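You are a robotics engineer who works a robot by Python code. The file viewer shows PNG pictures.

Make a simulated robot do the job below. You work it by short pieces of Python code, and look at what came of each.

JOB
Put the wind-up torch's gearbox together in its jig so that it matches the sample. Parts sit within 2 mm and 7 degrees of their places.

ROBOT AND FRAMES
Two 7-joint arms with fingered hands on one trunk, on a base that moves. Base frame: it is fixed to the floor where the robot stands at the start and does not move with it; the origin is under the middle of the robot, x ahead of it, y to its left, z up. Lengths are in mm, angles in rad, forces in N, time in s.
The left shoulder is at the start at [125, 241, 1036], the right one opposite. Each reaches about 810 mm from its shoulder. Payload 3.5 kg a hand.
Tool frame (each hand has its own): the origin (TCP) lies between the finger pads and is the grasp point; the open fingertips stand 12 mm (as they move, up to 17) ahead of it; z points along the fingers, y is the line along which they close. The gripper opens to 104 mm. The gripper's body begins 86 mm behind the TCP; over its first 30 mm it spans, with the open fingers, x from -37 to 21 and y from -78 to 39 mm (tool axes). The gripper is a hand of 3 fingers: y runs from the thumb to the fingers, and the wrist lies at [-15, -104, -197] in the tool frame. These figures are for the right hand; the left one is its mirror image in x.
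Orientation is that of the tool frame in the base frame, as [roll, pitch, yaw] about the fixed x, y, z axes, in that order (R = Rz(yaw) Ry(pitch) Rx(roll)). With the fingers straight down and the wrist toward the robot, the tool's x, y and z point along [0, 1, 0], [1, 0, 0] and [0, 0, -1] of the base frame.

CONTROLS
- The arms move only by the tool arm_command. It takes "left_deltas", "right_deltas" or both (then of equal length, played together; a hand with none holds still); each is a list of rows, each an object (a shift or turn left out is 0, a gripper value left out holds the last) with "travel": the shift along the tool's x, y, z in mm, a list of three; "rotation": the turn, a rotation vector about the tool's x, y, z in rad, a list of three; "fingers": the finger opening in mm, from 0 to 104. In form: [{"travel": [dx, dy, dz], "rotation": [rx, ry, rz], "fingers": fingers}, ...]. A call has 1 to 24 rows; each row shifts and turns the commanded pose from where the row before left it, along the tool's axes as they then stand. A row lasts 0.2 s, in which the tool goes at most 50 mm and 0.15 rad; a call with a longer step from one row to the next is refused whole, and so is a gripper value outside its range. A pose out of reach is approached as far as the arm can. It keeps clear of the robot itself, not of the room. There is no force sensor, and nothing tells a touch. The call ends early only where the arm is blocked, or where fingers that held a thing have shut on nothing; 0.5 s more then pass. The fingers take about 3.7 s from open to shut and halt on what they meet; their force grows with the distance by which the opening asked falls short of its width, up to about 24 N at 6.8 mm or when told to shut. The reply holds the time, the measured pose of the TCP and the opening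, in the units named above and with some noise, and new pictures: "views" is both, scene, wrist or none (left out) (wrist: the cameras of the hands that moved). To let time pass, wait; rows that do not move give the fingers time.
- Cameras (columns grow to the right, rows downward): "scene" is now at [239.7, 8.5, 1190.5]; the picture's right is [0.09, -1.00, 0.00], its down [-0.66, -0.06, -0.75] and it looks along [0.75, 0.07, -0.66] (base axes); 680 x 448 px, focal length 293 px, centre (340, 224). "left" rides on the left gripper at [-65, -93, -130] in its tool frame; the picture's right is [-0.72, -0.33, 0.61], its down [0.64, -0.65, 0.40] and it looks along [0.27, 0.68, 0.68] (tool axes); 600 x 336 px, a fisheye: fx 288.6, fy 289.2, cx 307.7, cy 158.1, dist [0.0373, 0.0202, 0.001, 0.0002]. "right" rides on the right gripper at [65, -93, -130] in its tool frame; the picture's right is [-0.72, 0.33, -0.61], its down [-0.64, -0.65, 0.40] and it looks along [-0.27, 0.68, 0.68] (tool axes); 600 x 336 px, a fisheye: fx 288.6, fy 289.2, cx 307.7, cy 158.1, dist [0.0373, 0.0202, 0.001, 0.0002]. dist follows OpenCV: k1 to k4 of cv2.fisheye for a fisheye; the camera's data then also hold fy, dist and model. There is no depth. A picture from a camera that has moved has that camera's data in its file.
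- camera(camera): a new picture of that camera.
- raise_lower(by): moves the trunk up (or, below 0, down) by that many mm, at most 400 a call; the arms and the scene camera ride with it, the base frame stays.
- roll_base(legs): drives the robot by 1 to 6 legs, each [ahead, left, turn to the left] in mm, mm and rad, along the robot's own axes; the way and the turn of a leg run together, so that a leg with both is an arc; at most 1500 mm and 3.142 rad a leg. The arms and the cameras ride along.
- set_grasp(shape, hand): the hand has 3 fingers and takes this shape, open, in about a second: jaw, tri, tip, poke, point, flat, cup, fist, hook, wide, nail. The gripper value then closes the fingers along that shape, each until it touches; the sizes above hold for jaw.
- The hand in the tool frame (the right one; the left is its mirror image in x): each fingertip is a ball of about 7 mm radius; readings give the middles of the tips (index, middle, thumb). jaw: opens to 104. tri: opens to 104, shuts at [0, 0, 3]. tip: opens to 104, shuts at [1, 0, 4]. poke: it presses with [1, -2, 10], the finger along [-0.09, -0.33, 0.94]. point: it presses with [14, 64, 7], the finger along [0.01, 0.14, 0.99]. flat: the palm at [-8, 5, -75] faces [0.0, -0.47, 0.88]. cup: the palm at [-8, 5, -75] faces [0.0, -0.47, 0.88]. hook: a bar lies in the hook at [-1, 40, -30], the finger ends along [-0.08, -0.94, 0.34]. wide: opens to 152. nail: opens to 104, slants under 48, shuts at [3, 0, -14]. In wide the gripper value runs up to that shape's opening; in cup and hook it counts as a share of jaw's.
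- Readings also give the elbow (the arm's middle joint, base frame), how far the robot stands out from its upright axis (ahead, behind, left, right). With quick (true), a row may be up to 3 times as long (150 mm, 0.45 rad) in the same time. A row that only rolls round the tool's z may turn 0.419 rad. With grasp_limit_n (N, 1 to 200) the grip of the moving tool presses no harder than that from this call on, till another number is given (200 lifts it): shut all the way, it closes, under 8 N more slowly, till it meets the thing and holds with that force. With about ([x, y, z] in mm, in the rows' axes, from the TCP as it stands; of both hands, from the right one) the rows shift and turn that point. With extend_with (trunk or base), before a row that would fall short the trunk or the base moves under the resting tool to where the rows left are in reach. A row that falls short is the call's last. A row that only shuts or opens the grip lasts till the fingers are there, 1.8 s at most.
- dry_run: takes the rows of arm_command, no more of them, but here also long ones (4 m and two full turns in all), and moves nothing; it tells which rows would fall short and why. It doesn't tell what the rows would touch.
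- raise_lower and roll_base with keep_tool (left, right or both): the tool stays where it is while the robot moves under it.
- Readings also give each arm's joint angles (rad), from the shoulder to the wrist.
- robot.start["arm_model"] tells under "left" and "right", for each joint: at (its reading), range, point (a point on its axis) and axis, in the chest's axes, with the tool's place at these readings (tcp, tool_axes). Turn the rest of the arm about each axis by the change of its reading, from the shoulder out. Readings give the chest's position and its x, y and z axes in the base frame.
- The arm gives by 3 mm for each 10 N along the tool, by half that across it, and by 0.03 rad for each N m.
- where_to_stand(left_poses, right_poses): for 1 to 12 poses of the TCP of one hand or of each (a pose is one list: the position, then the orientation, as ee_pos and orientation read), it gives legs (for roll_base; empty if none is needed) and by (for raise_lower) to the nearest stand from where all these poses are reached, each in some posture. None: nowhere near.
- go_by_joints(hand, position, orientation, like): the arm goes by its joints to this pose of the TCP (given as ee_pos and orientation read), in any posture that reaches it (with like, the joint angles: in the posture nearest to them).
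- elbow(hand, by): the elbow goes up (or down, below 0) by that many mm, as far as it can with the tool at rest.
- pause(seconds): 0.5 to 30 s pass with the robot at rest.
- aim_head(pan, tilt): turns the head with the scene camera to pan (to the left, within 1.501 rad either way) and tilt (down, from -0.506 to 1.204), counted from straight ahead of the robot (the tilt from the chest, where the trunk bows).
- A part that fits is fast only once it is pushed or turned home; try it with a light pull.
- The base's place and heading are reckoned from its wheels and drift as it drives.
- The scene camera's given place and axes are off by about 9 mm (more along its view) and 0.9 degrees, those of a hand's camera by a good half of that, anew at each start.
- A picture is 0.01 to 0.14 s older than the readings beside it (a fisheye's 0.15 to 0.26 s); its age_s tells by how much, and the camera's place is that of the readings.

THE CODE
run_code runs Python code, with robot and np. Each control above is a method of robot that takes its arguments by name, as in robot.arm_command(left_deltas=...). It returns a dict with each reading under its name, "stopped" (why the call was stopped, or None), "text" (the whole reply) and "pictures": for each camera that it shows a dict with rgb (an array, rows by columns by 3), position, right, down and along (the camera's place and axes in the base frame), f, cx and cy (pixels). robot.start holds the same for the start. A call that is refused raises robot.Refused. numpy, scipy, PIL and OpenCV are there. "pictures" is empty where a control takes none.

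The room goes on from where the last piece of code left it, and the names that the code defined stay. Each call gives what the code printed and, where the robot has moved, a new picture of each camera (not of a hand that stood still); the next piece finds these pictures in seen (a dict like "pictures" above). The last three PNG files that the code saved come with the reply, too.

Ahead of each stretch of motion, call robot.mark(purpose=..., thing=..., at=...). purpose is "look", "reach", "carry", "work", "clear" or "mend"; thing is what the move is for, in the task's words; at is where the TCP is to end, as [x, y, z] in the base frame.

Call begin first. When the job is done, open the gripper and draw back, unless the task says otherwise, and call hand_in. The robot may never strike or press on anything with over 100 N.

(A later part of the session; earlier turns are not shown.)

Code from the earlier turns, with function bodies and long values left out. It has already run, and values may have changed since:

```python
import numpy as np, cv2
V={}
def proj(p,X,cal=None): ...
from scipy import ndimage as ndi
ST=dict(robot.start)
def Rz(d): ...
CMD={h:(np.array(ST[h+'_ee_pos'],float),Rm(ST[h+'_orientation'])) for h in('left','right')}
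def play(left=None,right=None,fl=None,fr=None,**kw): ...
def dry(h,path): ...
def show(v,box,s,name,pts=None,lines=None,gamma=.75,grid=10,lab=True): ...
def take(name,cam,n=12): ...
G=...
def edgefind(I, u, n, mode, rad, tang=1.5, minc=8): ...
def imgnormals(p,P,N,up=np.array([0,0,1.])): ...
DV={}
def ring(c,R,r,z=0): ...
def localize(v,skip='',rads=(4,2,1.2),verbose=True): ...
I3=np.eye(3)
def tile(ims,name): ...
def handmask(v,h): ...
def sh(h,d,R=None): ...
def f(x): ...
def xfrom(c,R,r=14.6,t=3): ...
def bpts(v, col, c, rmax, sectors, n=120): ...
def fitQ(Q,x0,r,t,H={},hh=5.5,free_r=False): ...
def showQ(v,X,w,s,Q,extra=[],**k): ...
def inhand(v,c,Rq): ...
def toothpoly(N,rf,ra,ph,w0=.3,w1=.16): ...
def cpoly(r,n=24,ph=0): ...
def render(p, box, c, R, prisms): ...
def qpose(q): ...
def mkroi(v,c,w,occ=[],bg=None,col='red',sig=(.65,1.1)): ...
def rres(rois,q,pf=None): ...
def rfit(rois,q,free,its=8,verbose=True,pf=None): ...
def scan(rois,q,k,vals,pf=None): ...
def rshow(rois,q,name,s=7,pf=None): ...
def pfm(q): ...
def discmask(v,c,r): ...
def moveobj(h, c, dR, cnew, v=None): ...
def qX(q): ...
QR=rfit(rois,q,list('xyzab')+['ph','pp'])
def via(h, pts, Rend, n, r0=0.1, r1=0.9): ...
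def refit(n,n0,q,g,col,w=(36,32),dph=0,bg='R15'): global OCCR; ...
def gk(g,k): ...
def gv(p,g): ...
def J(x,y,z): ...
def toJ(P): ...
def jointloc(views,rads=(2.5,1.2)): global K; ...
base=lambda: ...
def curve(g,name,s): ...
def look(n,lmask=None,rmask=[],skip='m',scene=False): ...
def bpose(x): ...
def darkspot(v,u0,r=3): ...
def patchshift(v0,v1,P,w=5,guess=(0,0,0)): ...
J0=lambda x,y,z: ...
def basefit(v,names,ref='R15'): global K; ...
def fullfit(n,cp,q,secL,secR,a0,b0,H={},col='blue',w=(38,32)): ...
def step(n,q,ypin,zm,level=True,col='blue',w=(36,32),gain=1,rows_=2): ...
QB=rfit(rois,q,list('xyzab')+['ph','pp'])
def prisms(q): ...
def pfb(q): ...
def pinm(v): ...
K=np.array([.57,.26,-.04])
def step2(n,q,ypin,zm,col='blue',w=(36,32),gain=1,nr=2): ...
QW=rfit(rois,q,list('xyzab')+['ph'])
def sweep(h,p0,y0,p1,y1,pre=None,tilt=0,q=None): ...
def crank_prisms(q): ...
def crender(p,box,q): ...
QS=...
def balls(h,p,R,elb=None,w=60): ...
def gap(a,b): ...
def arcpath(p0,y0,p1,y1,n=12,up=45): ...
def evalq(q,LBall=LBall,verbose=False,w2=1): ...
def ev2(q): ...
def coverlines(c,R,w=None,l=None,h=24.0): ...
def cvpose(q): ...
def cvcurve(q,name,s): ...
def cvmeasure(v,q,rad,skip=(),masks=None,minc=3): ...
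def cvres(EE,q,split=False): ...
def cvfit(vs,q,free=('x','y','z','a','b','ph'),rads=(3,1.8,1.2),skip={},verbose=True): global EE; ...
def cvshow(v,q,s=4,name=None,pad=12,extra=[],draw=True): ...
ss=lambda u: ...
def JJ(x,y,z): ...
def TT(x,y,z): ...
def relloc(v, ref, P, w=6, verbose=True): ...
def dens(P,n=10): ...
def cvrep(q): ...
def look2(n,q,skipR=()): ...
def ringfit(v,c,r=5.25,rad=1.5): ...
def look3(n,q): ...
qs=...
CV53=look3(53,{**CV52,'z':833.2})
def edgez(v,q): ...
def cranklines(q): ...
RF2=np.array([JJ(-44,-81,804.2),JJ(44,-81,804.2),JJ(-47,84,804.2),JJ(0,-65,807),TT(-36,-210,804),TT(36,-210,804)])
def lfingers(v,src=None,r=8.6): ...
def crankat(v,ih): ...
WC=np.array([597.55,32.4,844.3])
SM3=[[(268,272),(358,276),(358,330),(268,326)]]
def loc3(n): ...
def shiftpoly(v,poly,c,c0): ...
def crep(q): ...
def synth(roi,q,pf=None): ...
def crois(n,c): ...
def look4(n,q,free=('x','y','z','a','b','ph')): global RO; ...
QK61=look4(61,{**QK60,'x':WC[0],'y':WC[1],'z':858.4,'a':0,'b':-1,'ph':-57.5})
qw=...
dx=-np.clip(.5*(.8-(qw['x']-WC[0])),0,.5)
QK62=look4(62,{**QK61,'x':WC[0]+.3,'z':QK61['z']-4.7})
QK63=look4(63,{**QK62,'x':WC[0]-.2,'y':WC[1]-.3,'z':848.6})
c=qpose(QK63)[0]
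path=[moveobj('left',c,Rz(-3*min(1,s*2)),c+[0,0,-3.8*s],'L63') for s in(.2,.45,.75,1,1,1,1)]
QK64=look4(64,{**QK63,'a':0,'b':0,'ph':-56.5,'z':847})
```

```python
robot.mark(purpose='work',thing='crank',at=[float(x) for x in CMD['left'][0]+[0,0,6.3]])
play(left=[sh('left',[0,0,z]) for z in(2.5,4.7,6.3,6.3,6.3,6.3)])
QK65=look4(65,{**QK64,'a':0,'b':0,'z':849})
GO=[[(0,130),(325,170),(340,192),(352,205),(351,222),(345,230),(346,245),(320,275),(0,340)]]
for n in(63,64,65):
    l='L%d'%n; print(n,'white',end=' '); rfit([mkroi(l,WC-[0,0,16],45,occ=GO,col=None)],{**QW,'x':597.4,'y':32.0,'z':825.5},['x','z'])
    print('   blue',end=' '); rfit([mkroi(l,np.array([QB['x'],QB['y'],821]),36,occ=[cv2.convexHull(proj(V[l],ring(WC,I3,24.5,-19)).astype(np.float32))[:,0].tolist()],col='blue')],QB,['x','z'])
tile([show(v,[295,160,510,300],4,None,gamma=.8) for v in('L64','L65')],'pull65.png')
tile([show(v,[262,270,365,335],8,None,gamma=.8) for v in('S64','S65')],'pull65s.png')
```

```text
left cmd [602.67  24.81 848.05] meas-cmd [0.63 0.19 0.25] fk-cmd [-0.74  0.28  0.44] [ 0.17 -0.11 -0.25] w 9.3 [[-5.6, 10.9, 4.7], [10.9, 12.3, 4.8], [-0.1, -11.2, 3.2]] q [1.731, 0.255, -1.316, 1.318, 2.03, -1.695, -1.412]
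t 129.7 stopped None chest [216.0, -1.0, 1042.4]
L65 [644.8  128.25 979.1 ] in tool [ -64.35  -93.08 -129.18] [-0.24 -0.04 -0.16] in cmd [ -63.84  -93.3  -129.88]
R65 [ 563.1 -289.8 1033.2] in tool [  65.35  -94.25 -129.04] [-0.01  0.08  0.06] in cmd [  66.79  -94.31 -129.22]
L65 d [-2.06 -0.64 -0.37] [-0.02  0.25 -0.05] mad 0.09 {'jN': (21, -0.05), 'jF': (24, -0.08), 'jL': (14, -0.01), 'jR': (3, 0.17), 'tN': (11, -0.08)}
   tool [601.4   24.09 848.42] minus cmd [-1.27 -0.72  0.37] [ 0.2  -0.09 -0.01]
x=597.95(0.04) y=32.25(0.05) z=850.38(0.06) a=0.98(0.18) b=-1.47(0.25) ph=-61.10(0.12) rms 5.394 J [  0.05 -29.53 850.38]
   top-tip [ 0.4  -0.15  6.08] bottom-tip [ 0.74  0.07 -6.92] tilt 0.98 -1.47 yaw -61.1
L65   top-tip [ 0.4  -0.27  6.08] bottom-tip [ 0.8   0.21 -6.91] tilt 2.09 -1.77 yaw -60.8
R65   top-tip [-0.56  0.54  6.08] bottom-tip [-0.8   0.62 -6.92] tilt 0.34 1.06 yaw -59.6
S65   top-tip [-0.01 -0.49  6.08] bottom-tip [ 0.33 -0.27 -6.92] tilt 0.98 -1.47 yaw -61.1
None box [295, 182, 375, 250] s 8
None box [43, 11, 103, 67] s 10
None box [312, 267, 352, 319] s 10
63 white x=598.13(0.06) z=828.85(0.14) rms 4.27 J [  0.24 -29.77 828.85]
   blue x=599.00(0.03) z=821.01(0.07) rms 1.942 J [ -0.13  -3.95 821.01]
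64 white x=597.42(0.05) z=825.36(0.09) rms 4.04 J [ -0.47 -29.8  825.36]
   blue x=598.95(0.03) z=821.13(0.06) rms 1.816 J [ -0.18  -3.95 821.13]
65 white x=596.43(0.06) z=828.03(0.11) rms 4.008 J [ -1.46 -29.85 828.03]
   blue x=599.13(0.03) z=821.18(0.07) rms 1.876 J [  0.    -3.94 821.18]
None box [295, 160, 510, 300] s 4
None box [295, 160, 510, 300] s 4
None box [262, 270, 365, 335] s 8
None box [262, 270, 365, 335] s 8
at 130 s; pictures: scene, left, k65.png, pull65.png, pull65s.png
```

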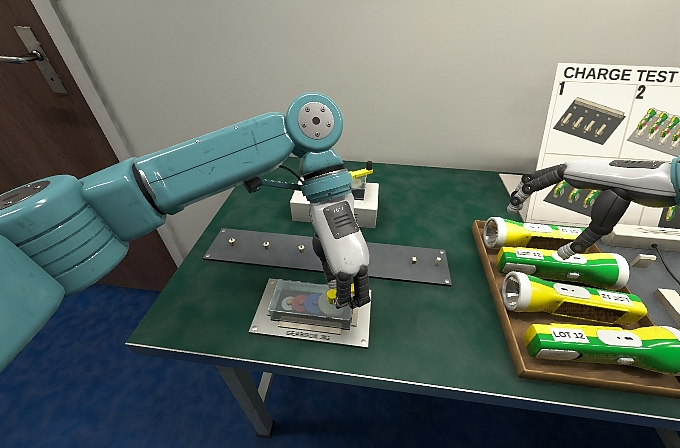

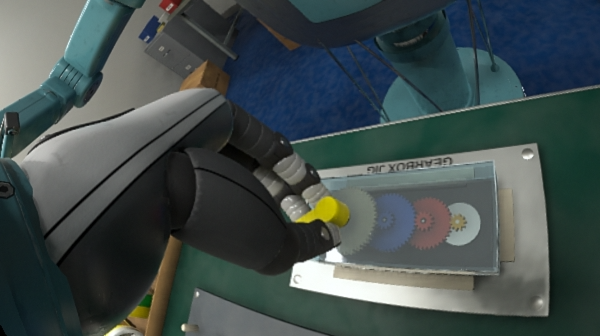

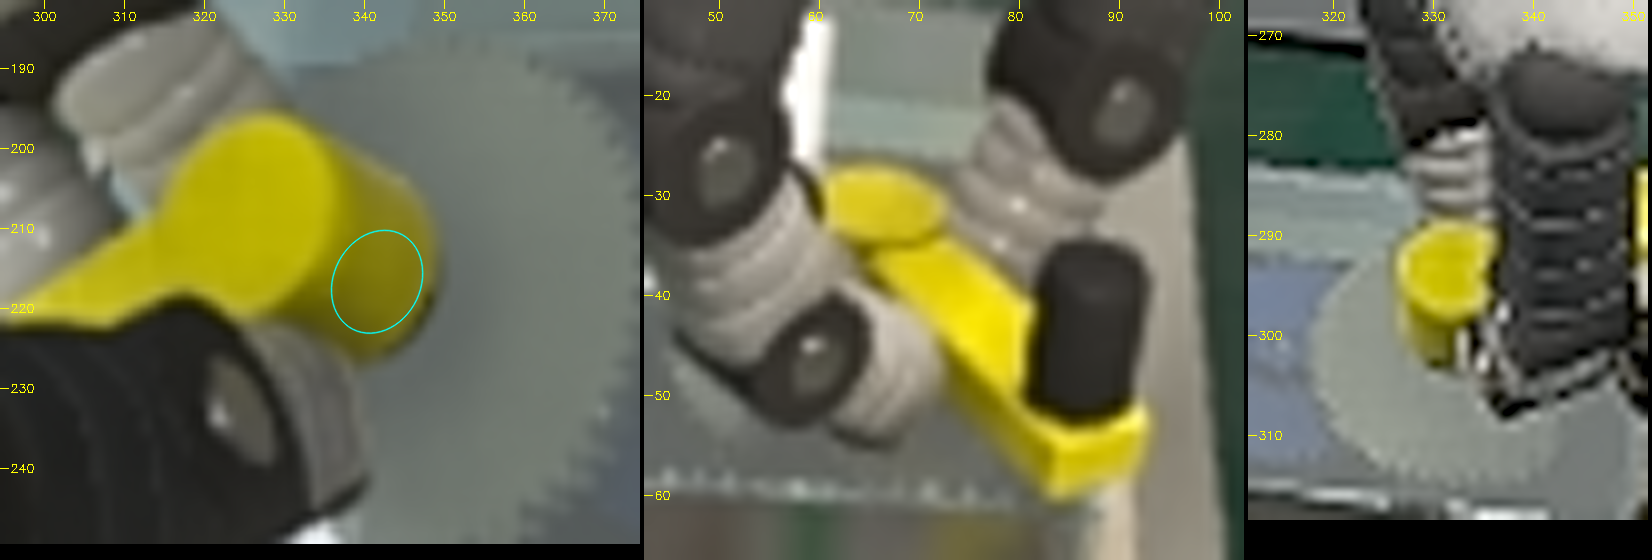

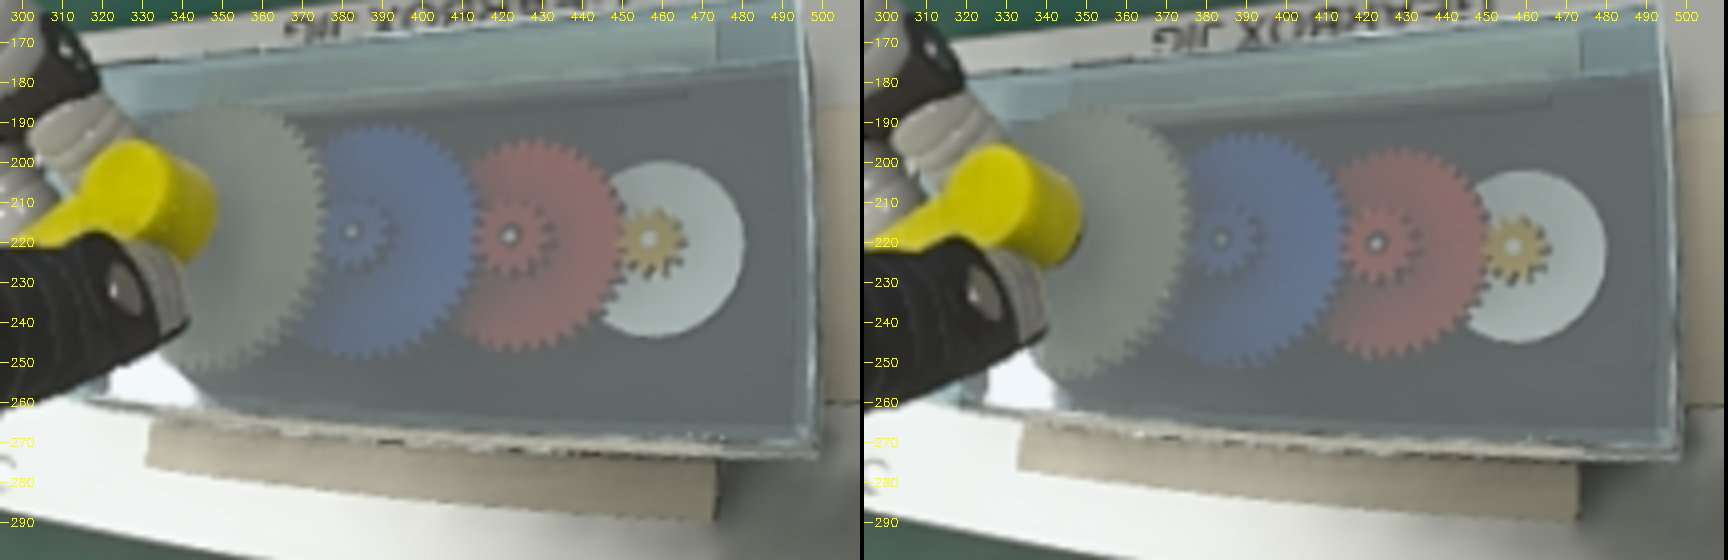

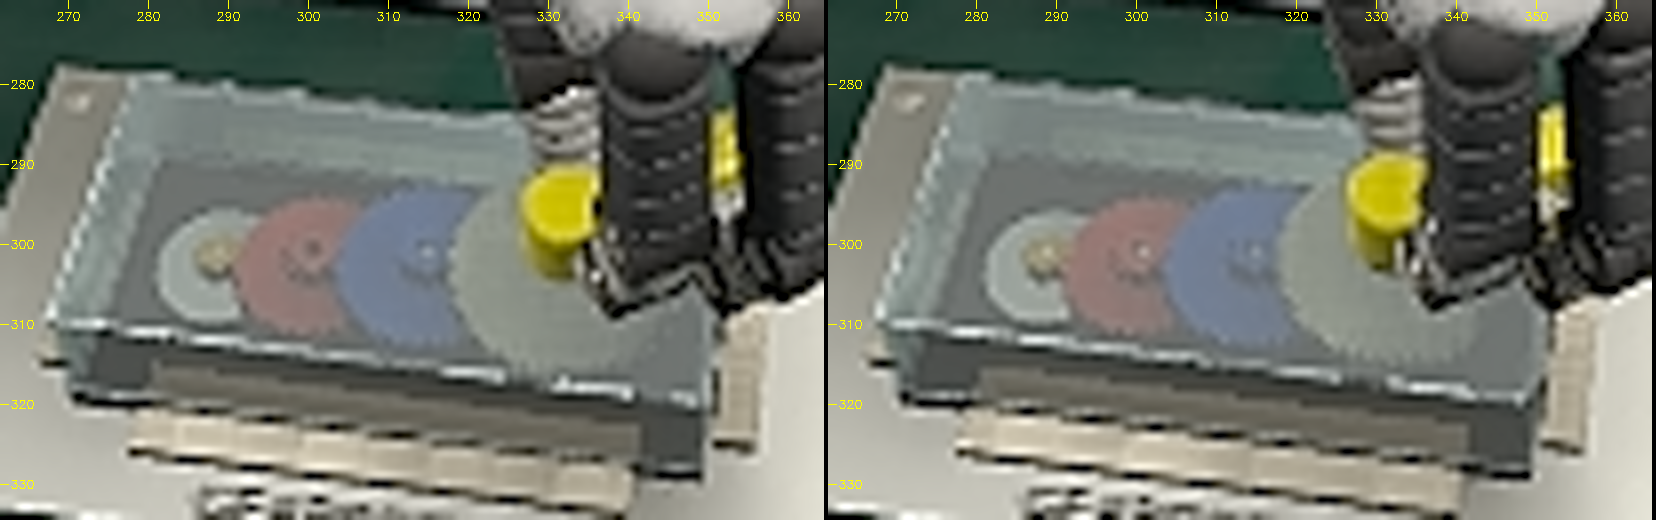

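```python
def rimz(v,angs,z0=826.4,r=21.7,rad=3.5):
    p=V[v]; a=p['rgb'].astype(float); I=ndi.gaussian_filter(a[...,1]+.3*(a[...,1]-a[...,2]),.9 if v[0]=='L' else 0)
    N=np.c_[np.cos(np.radians(angs)),np.sin(np.radians(angs)),0*angs]; P=np.r_[WC[:2],z0]+r*N; U,nn=imgnormals(p,P,N); out=[]
    for Pi,u,n_ in zip(P,U,nn):
        e=edgefind(I,u,n_,1,rad,2.5 if v[0]=='L' else 1,2)
        if e is not None: out.append((e-u)@n_/((proj(p,Pi+[0,0,1])[0]-u)@n_))
    return len(out),round(z0+float(np.median(out)),2)
for n in(60,61,62,63,64,65): print(n,'L',rimz('L%d'%n,np.arange(25,80,2.5)),'S near',rimz('S%d'%n,np.arange(125,165,3.),rad=2.2),'S far',rimz('S%d'%n,np.arange(30,55,3.),rad=2.2))
```

```text
60 L (22, 828.93) S near (11, 828.45) S far (7, 825.24)
61 L (22, 829.17) S near (11, 828.38) S far (9, 825.11)
62 L (21, 830.33) S near (13, 828.59) S far (9, 825.7)
63 L (22, 828.94) S near (11, 829.64) S far (5, 825.73)
64 L (22, 829.33) S near (13, 827.99) S far (6, 825.3)
65 L (11, 828.13) S near (10, 832.32) S far (7, 828.2)
at 130 s; pictures: none, as the robot has not moved
```

```python
c=qpose(QK65)[0]
path=[moveobj('left',c,Rz(2.4*min(1,s*2.5)),c+[0,0,-4.2*s],'L65') for s in(.15,.4,.7,1,1,1,1)]
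robot.mark(purpose='work',thing='crank',at=[float(x) for x in path[-1][0]])
play(left=path)
QK66=look4(66,{**QK64,'a':0,'b':0,'ph':-57.5,'z':847.5})
n=66; print(n,'L',rimz('L%d'%n,np.arange(25,80,2.5)),'S near',rimz('S%d'%n,np.arange(125,165,3.),rad=2.2),'S far',rimz('S%d'%n,np.arange(30,55,3.),rad=2.2))
tile([show(v,[295,160,510,300],4,None,gamma=.8) for v in('L64','L66')],'pull66.png')
```

```text
left cmd [603.01  24.96 843.85] meas-cmd [0.39 1.24 1.65] fk-cmd [-0.76  0.69  1.96] [ 0.11 -0.16 -0.27] w 9.3 [[-4.2, 10.8, 5.0], [11.8, 12.2, 3.3], [-0.4, -11.2, 2.9]] q [1.721, 0.271, -1.312, 1.337, 2.021, -1.669, -1.379]
t 131.5 stopped None chest [215.7, -0.9, 1042.4]
L66 [640.5 131.7 976. ] in tool [ -64.84  -93.28 -128.96] [-0.11 -0.04 -0.05] in cmd [ -65.33  -94.06 -130.95]
R66 [ 562.9 -289.7 1033.2] in tool [  65.27  -94.31 -129.07] [-0.    0.08  0.06] in cmd [  66.99  -94.41 -129.21]
L66 d [-1.8  -1.53 -0.63] [-0.1   0.18 -0.02] mad 0.09 {'jN': (21, 0.01), 'jF': (24, -0.07), 'jL': (14, 0.03), 'tN': (9, -0.08)}
   tool [601.48  24.69 845.39] minus cmd [-1.53 -0.27  1.54] [ 0.03 -0.07 -0.13]
x=597.63(0.04) y=32.12(0.05) z=847.11(0.06) a=0.63(0.19) b=-1.57(0.25) ph=-59.38(0.12) rms 5.372 J [ -0.27 -29.67 847.11]
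   top-tip [ 0.08 -0.28  2.81] bottom-tip [  0.44  -0.13 -10.18] tilt 0.63 -1.57 yaw -59.4
L66   top-tip [ 0.07 -0.41  2.81] bottom-tip [  0.52  -0.13 -10.18] tilt 1.24 -1.97 yaw -58.7
R66   top-tip [-0.73  1.03  2.81] bottom-tip [ -1.     1.11 -10.18] tilt 0.37 1.23 yaw -58.0
S66   top-tip [-0.33 -0.36  2.81] bottom-tip [  0.02  -0.21 -10.18] tilt 0.63 -1.57 yaw -59.4
None box [295, 182, 375, 250] s 8
None box [43, 14, 103, 70] s 10
None box [312, 268, 352, 320] s 10
66 L (22, 828.46) S near (11, 828.35) S far (6, 825.4)
None box [295, 160, 510, 300] s 4
None box [295, 160, 510, 300] s 4
at 132 s; pictures: scene, left, k66.png, pull66.png
```

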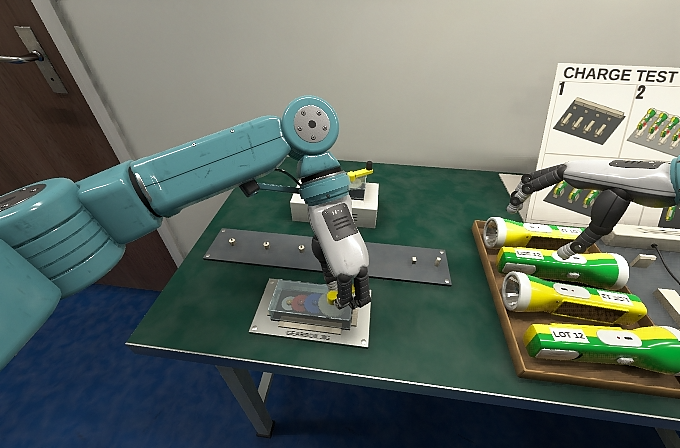

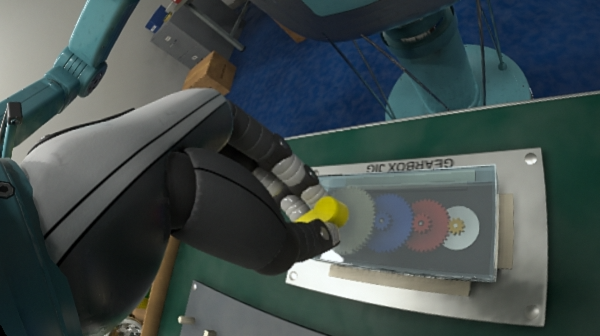

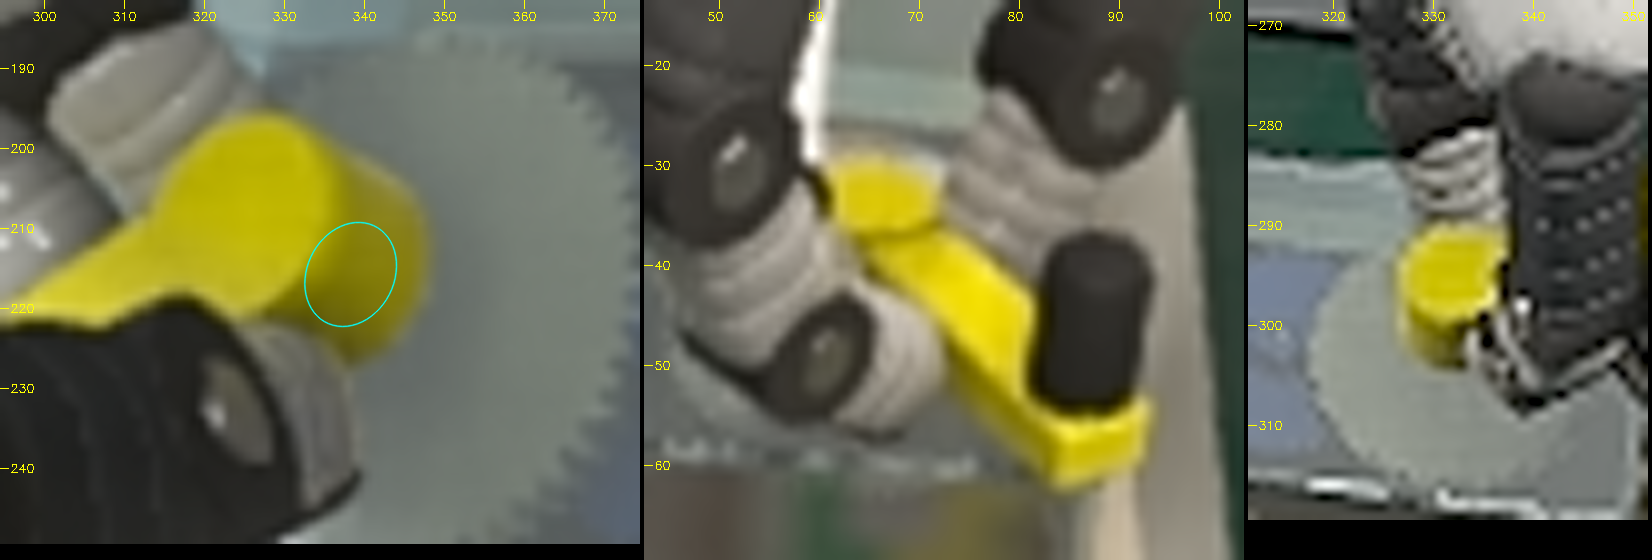

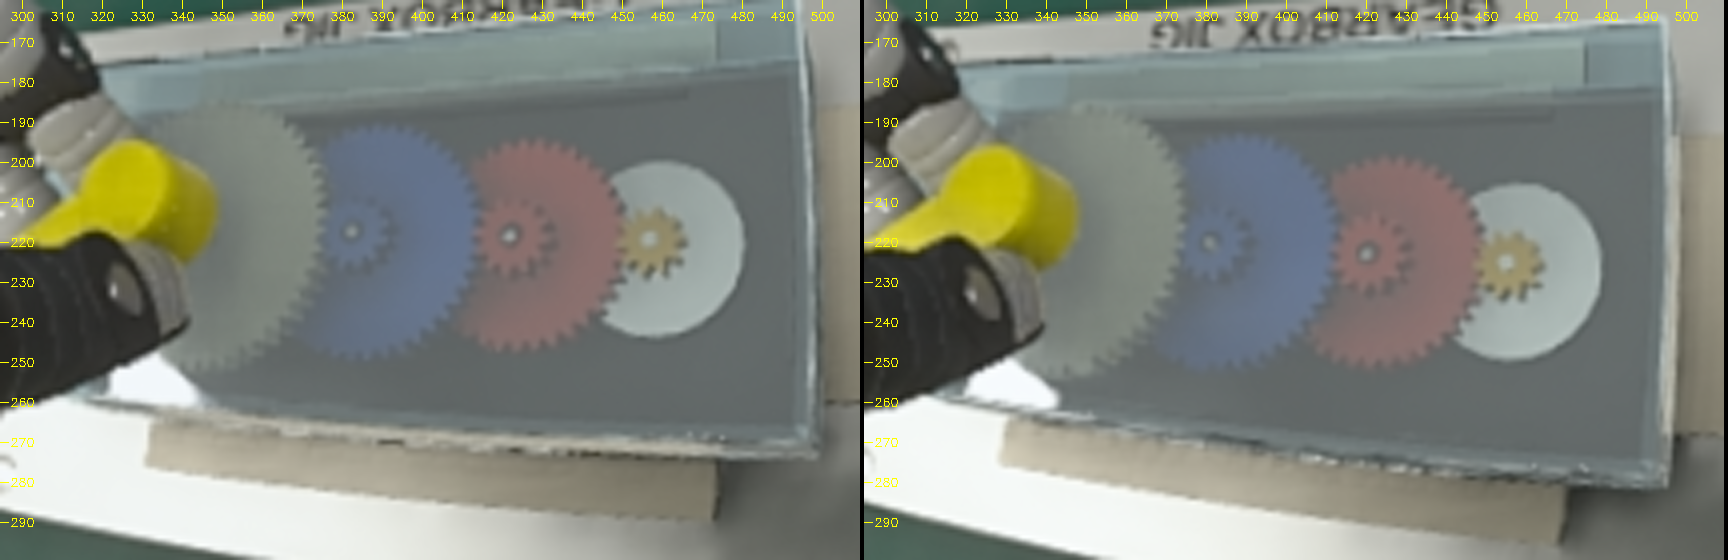

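```python
a=CMD['left']; pe=a[0]+[0,55,135]
up=[(a[0]+[0,0,z],a[1]) for z in(2.0,2.3)]
CMD['left']=up[-1]; ret=via('left',[a[0]+[0,0,30],a[0]+[0,0,55],pe],a[1],9); CMD['left']=a
d=dry('left',up+ret); print(d)
if d.startswith('every'):
    robot.mark(purpose='clear',thing='crank',at=[float(x) for x in pe])
    r=play(left=up+[up[-1]],fl=[None,38,38])
    if ST['left_gripper_width']>26: play(left=ret)
```

```text
every row is in reach
left fingertips at the last pose, as now bent (base frame): [[591.0, 78.0, 975.0], [600.0, 64.0, 976.0], [612.0, 87.0, 977.0]]
left cmd [603.01  24.96 846.15] meas-cmd [ 1.49  1.34 -0.45] fk-cmd [-0.15  0.08  0.41] [ 0.03 -0.13 -0.32] w 40.0 [[-6.5, 25.6, 3.6], [11.2, 25.7, 3.1], [-0.7, -28.7, 2.8]] q [1.723, 0.269, -1.312, 1.333, 2.023, -1.67, -1.381]
t 133.6 stopped None chest [215.9, -1.0, 1042.4]
left cmd [603.01  79.96 978.85] meas-cmd [0.39 0.74 0.05] fk-cmd [-0.91  0.06  0.25] [ 0.11 -0.22 -0.3 ] w 39.6 [[-6.5, 25.6, 3.6], [11.2, 25.7, 3.1], [0.0, -27.5, 2.8]] q [1.943, 0.358, -1.196, 1.312, 2.215, -1.89, -1.292]
t 136.0 stopped None chest [216.0, -1.0, 1042.2]
at 136 s; pictures: scene, left
```

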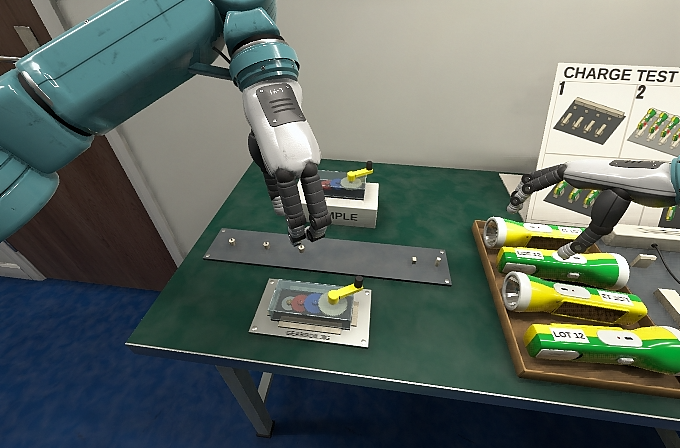

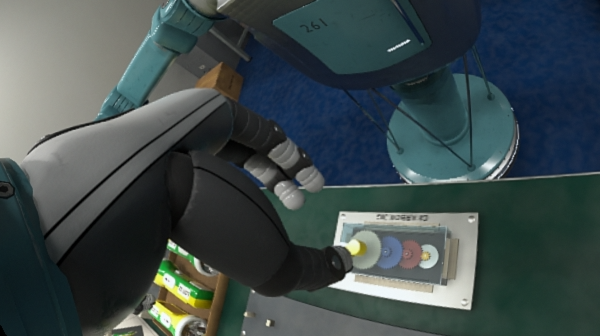

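```python
take('L67','left'); take('R67','right'); take('S67','scene',16)
V['L67']['K']=V['S67']['K']=K.copy(); V['L67']['mask']=[[(0,130),(215,80),(300,120),(330,190),(300,240),(338,245),(341,222),(453,222),(448,288),(300,295),(230,300),(0,340)]]; DV['L67']=DV['L66'].copy(); localize('L67','mchbs')
relloc('R67','R57',RF2,5,False); V['S67']['mask']=SM3+handmask('S67','left')+[[(345,272),(368,272),(368,295),(345,295)]]; localize('S67','mchbs')
q={**QK66,'a':0,'b':0}; c=qpose(q)[0]+[10,-16,0]
for it in range(2):
    RO=[mkroi('R67',c,30,col='yellow',bg='R59'),mkroi('S67',c,26,col='yellow',bg='S59',sig=(.5,.9)),mkroi('L67',qpose(q)[0],22,occ=[[(300,240),(343,244),(352,251),(356,265),(340,290)]],col='yellow')]
    q=rfit(RO,q,['x','y','z','ph']+(['a','b'] if it else [])); crep(q)
print('crank: top over plate',q['z']-G['jz'],'sample',QS['z']-G['sz'],'yaw',q['ph'],'sample',QS['ph'])
for v in('L67','R67','S67'): V[v]['cmask']=[cv2.convexHull(proj(V[v],np.concatenate(cranklines({**q,'R':11,'w':9,'L':49,'kr':8}))).astype(np.float32))[:,0].tolist()]
qc=cvfit(['L67','R67','S67'],{**CV53,'x':599.2,'y':61.5,'a':0,'b':0},rads=(1.5,1.1),verbose=False); cvrep(qc); print('cover top over plate',qc['z']-G['jz'],'sample',qs['z']-G['sz'],'centre vs jig',qc['x']-G['jx'],qc['y']-G['jy'],qc['ph']+180-G['jyaw'])
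for n in(59,67): print(n,'S near',rimz('S%d'%n,np.arange(125,165,3.),rad=2.2),'S far',rimz('S%d'%n,np.arange(30,55,3.),rad=2.2))
for nm,P in(('red',np.array([QR['x']-12,QR['y']+6,817.4])),('blue',np.array([QB['x']+14,QB['y']+8,821.9]))):
    u,e=patchshift('S59','S67',P,4); print(nm,u-proj(V['S67'],P)[0],e)
tile([show('S67',[245,268,380,352],7,None,gamma=.9),show('S67',[290,155,385,232],8,None,gamma=.9)],'fin_s.png')
tile([show('R67',[10,0,115,105],7,None,gamma=.9),show('L67',[328,205,485,315],6,None,gamma=.9)],'fin_rl.png')
tile([show('S1',[120,60,680,448],1.6,None,gamma=.9,grid=100),show('S67',[120,60,680,448],1.6,None,gamma=.9,grid=100)],'fin_all.png')
```

```text
L67 [ 640.2  185.7 1109.3] in tool [ -64.62  -92.74 -128.87] [-0.09 -0.06  0.06] in cmd [ -64.68  -93.22 -129.27]
R67 [ 563.1 -289.8 1033.1] in tool [  65.29  -94.17 -129.03] [-0.01  0.07  0.07] in cmd [  66.78  -94.33 -129.12]
L67 d [-1.07 -0.92 -1.36] [ 0.01  0.18 -0.04] mad 0.11 {'jN': (24, 0.03), 'jF': (18, -0.09), 'jR': (6, -0.06), 'tN': (20, -0.18), 'tR': (6, 0.0)}
   tool [601.85  79.46 977.85] minus cmd [-1.15 -0.5  -1.  ] [ 0.07 -0.12 -0.23]
S67 d [-0.23  0.36 -0.06] [-0.02 -0.02 -0.03] mad 0.09 {'jN': (24, -0.01), 'jL': (13, -0.03), 'jR': (14, 0.0), 'tN': (40, 0.0), 'tF': (36, -0.05), 'tL': (9, 0.05), 'tR': (9, -0.01)}
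x=598.73(0.06) y=30.76(0.06) z=846.86(0.06) ph=-59.03(0.14) rms 7.027 J [  0.89 -30.98 846.86]
   top-tip [ 1.18 -1.64  2.56] bottom-tip [  1.18  -1.64 -10.44] tilt 0 0 yaw -59.0
x=598.42(0.04) y=31.07(0.05) z=847.71(0.05) ph=-57.33(0.11) a=4.07(0.20) b=1.76(0.27) rms 6.155 J [  0.57 -30.68 847.71]
   top-tip [ 0.87 -1.33  3.41] bottom-tip [ 0.47 -0.41 -9.55] tilt 4.07 1.76 yaw -57.3
crank: top over plate 43.50572574379828 sample 43.58373596040349 yaw -57.33396031923857 sample -56.89051288858035
top J [ -0.37  -0.46 833.31] hole-shaft [ -0.1   -0.85 -10.7 ] rim J [  0.07  -0.69 809.01] dyaw -0.1 tilt -0.61 -1.0
cover top over plate 29.103119934784104 sample 28.841877243264207 centre vs jig -0.03812245793267266 -0.029319978663210122 -0.3299456261518592
59 S near (12, 828.56) S far (9, 825.47)
67 S near (12, 831.59) S far (9, 825.6)
red [-0.01  0.19] 0.6907838687438289
blue [ 0.27 -0.03] 0.2758622204610465
None box [245, 268, 380, 352] s 7
None box [290, 155, 385, 232] s 8
None box [10, 0, 115, 105] s 7
None box [328, 205, 485, 315] s 6
None box [120, 60, 680, 448] s 1.6
None box [120, 60, 680, 448] s 1.6
at 136 s; pictures: fin_s.png, fin_rl.png, fin_all.png
```

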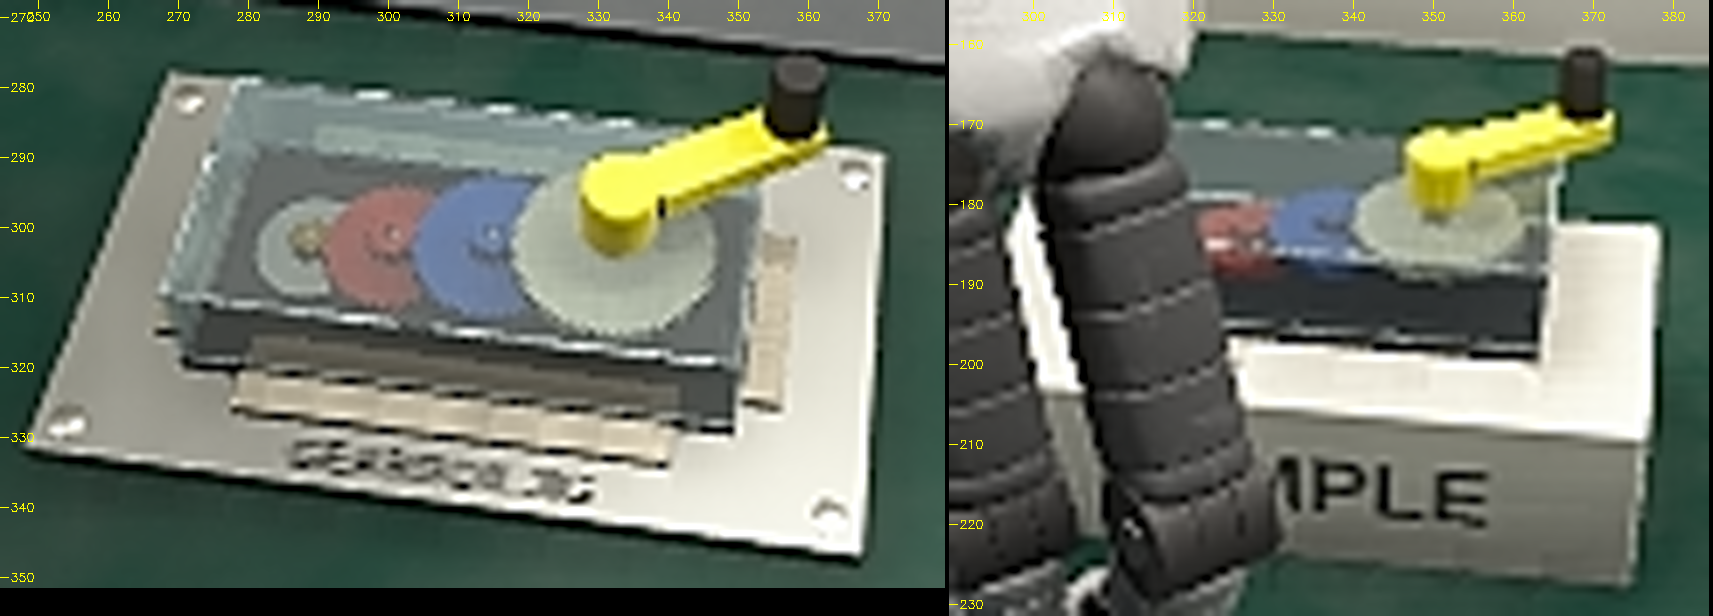

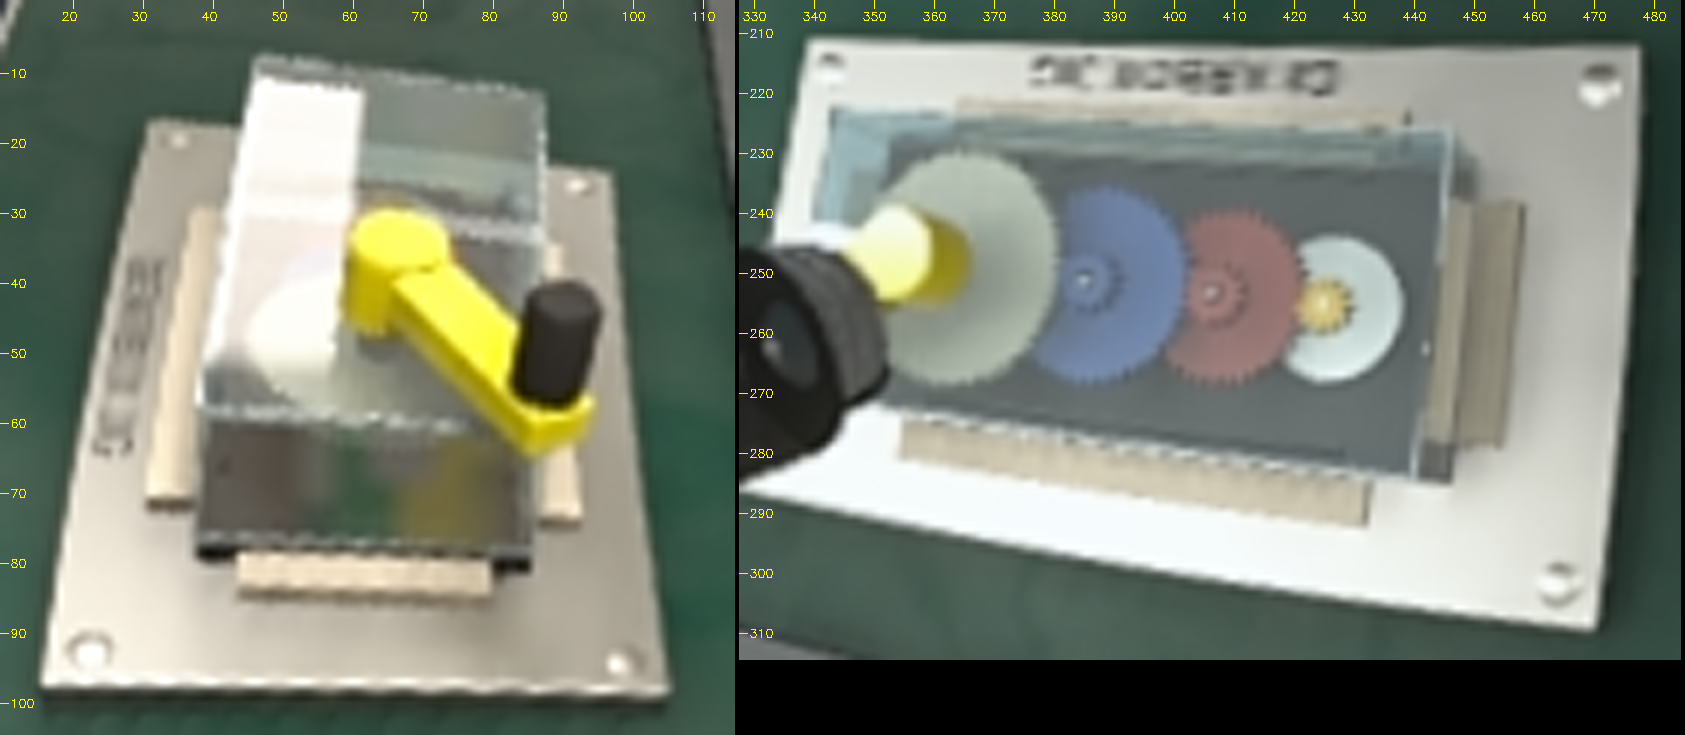

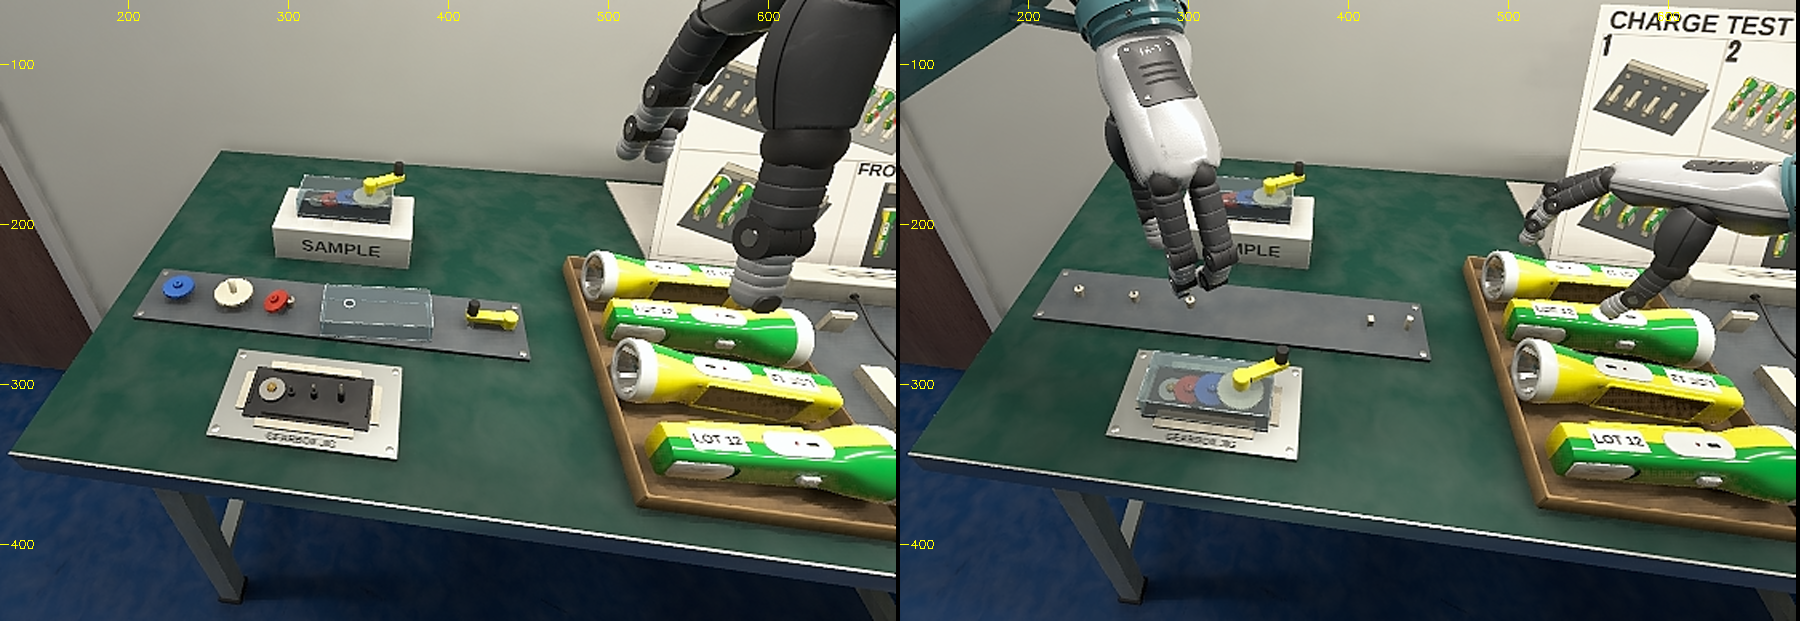

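```python
ST.update(robot.pause(seconds=1.5))
take('L68','left'); take('R68','right'); take('S68','scene',16)
for a_,b_ in(('L68','L67'),('S68','S67')):
    V[a_]['K']=K.copy(); V[a_]['mask']=V[b_]['mask']; DV[a_]=DV[b_].copy(); localize(a_,'mchbs',verbose=False)
relloc('R68','R57',RF2,5,False)
TO=[(300,240),(343,244),(352,251),(356,265),(340,290)]
for n in(67,68):
    l,r,s='L%d'%n,'R%d'%n,'S%d'%n
    for it in range(2):
        RO=[mkroi(r,c,30,col='yellow',bg='R59'),mkroi(s,c,26,col='yellow',bg='S59',sig=(.5,.9)),mkroi(l,qpose(q)[0],22,occ=[TO],col='yellow')]
        q=rfit(RO,q,['x','y','z','ph','a','b'],verbose=False)
    crep(q)
    hull=lambda v:cv2.convexHull(proj(V[v],np.concatenate(cranklines({**q,'R':10.5,'w':9,'L':49,'kr':8}))).astype(np.float32))[:,0].tolist()
    RW=[mkroi(l,WC-[0,0,19],26,occ=[TO,hull(l)],col=None),mkroi(s,WC-[0,0,19],19,occ=[hull(s),[(300,315),(360,318),(360,330),(300,330)]],col=None,sig=(.5,.9))]
    for a0,b0 in((0,0),(4,2)): qw=rfit(RW,{**QW,'x':597.6,'y':32.2,'a':a0,'b':b0},['x','y','z','a','b'])
    for nm,Q_,col in(('blue',QB,'blue'),('red',QR,'red')):
        oc=ring(WC,I3,24.5,-18) if nm=='blue' else ring(qpose(QB)[0],I3,20.5,1.5)
        print(nm,end=' '); rfit([mkroi(v,qpose(Q_)[0],22,occ=[cv2.convexHull(proj(V[v],oc).astype(np.float32))[:,0].tolist()],col=col) for v in(l,s)],Q_,['x','y','z'])
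rshow(RO,q,'fin_fit.png',5)
tile([show(v,[305,272,368,325],9,None,gamma=1) for v in('S59','S67','S68')],'fin_cmp.png')
```

```text
L68 [ 640.2  185.6 1108.9] in tool [ -64.62  -92.74 -128.87] [-0.09 -0.04  0.01] in cmd [ -64.59  -93.15 -128.87]
R68 [ 563.1 -289.7 1033.1] in tool [  65.35  -94.25 -129.04] [-0.01  0.07  0.06] in cmd [  66.86  -94.28 -129.1 ]
   tool [601.51  79.56 977.88] minus cmd [-1.49 -0.4  -0.97] [ 0.11 -0.05 -0.21]
   top-tip [ 0.98 -1.32  3.28] bottom-tip [ 0.68 -0.42 -9.68] tilt 3.95 1.34 yaw -57.5
x=597.37(0.06) y=32.60(0.06) z=825.46(0.10) a=4.01(0.34) b=2.74(0.38) rms 5.539 J [ -0.55 -29.21 825.46]
x=597.45(0.06) y=32.51(0.06) z=825.80(0.09) a=3.26(0.37) b=1.60(0.40) rms 5.539 J [ -0.46 -29.29 825.8 ]
blue x=598.84(0.06) y=57.92(0.08) z=820.35(0.13) rms 4.144 J [ -0.29  -3.85 820.35]
red x=599.89(0.11) y=78.92(0.10) z=815.65(0.18) rms 5.499 J [ -0.24  17.18 815.65]
   top-tip [ 0.98 -1.32  3.28] bottom-tip [ 0.68 -0.42 -9.68] tilt 3.95 1.34 yaw -57.5
x=597.63(0.07) y=32.50(0.06) z=825.14(0.11) a=4.19(0.37) b=2.69(0.40) rms 5.62 J [ -0.28 -29.29 825.14]
x=597.59(0.07) y=32.49(0.06) z=825.27(0.10) a=4.10(0.39) b=2.46(0.37) rms 5.595 J [ -0.32 -29.3  825.27]
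blue x=598.81(0.07) y=57.92(0.08) z=820.21(0.13) rms 4.098 J [ -0.32  -3.85 820.21]
red x=599.74(0.10) y=79.04(0.11) z=815.94(0.21) rms 5.489 J [ -0.4   17.3  815.94]
None box [305, 272, 368, 325] s 9
None box [305, 272, 368, 325] s 9
None box [305, 272, 368, 325] s 9
at 137 s; pictures: scene, fin_fit.png, fin_cmp.png
```

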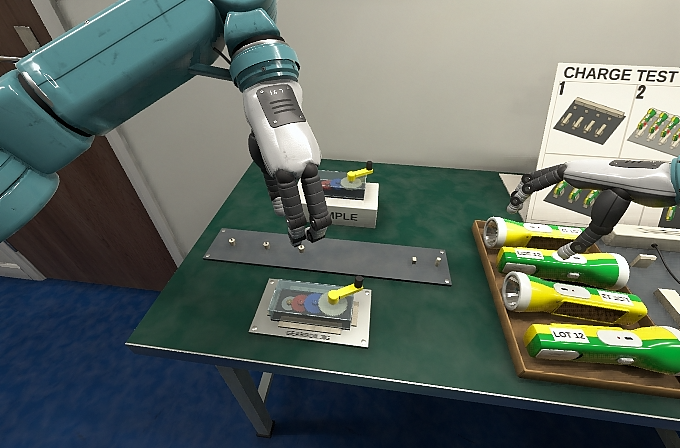

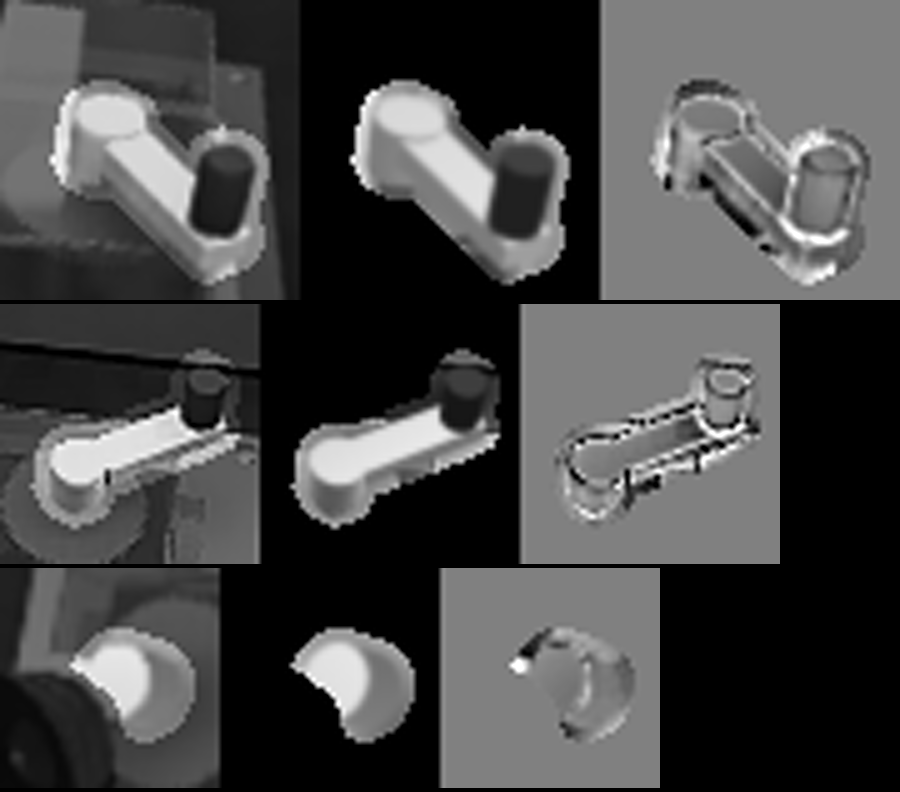

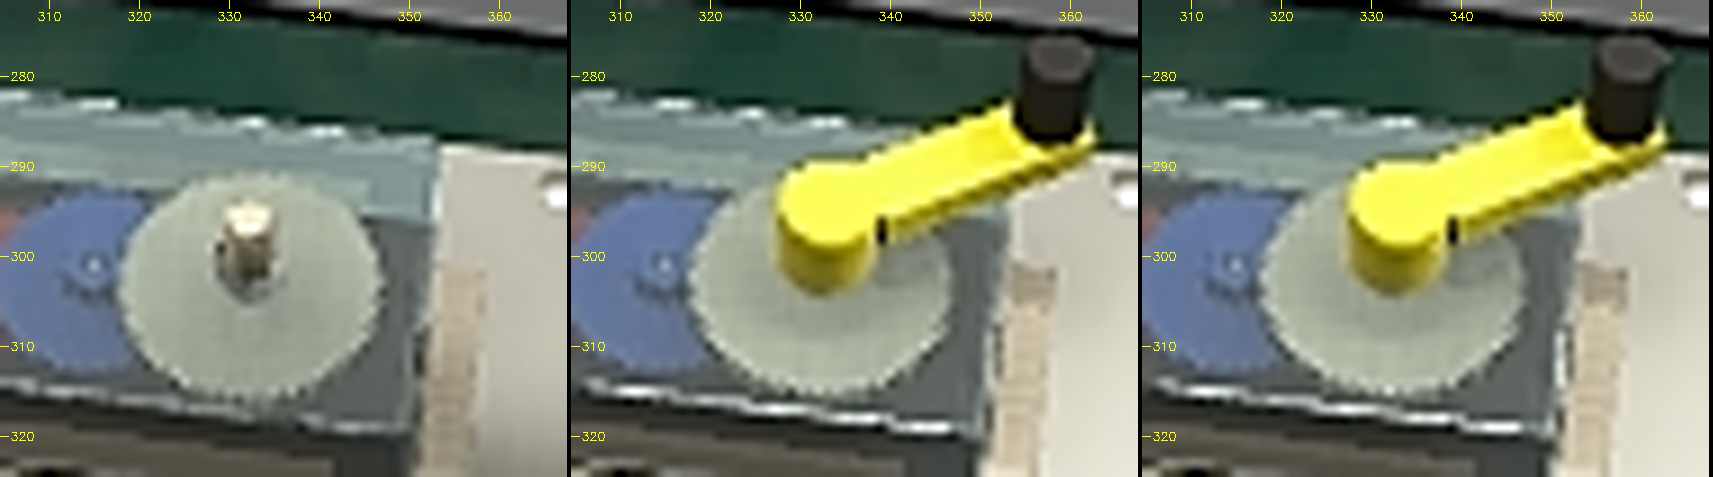

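Request:
hand_in()

```text
Handed in.
```

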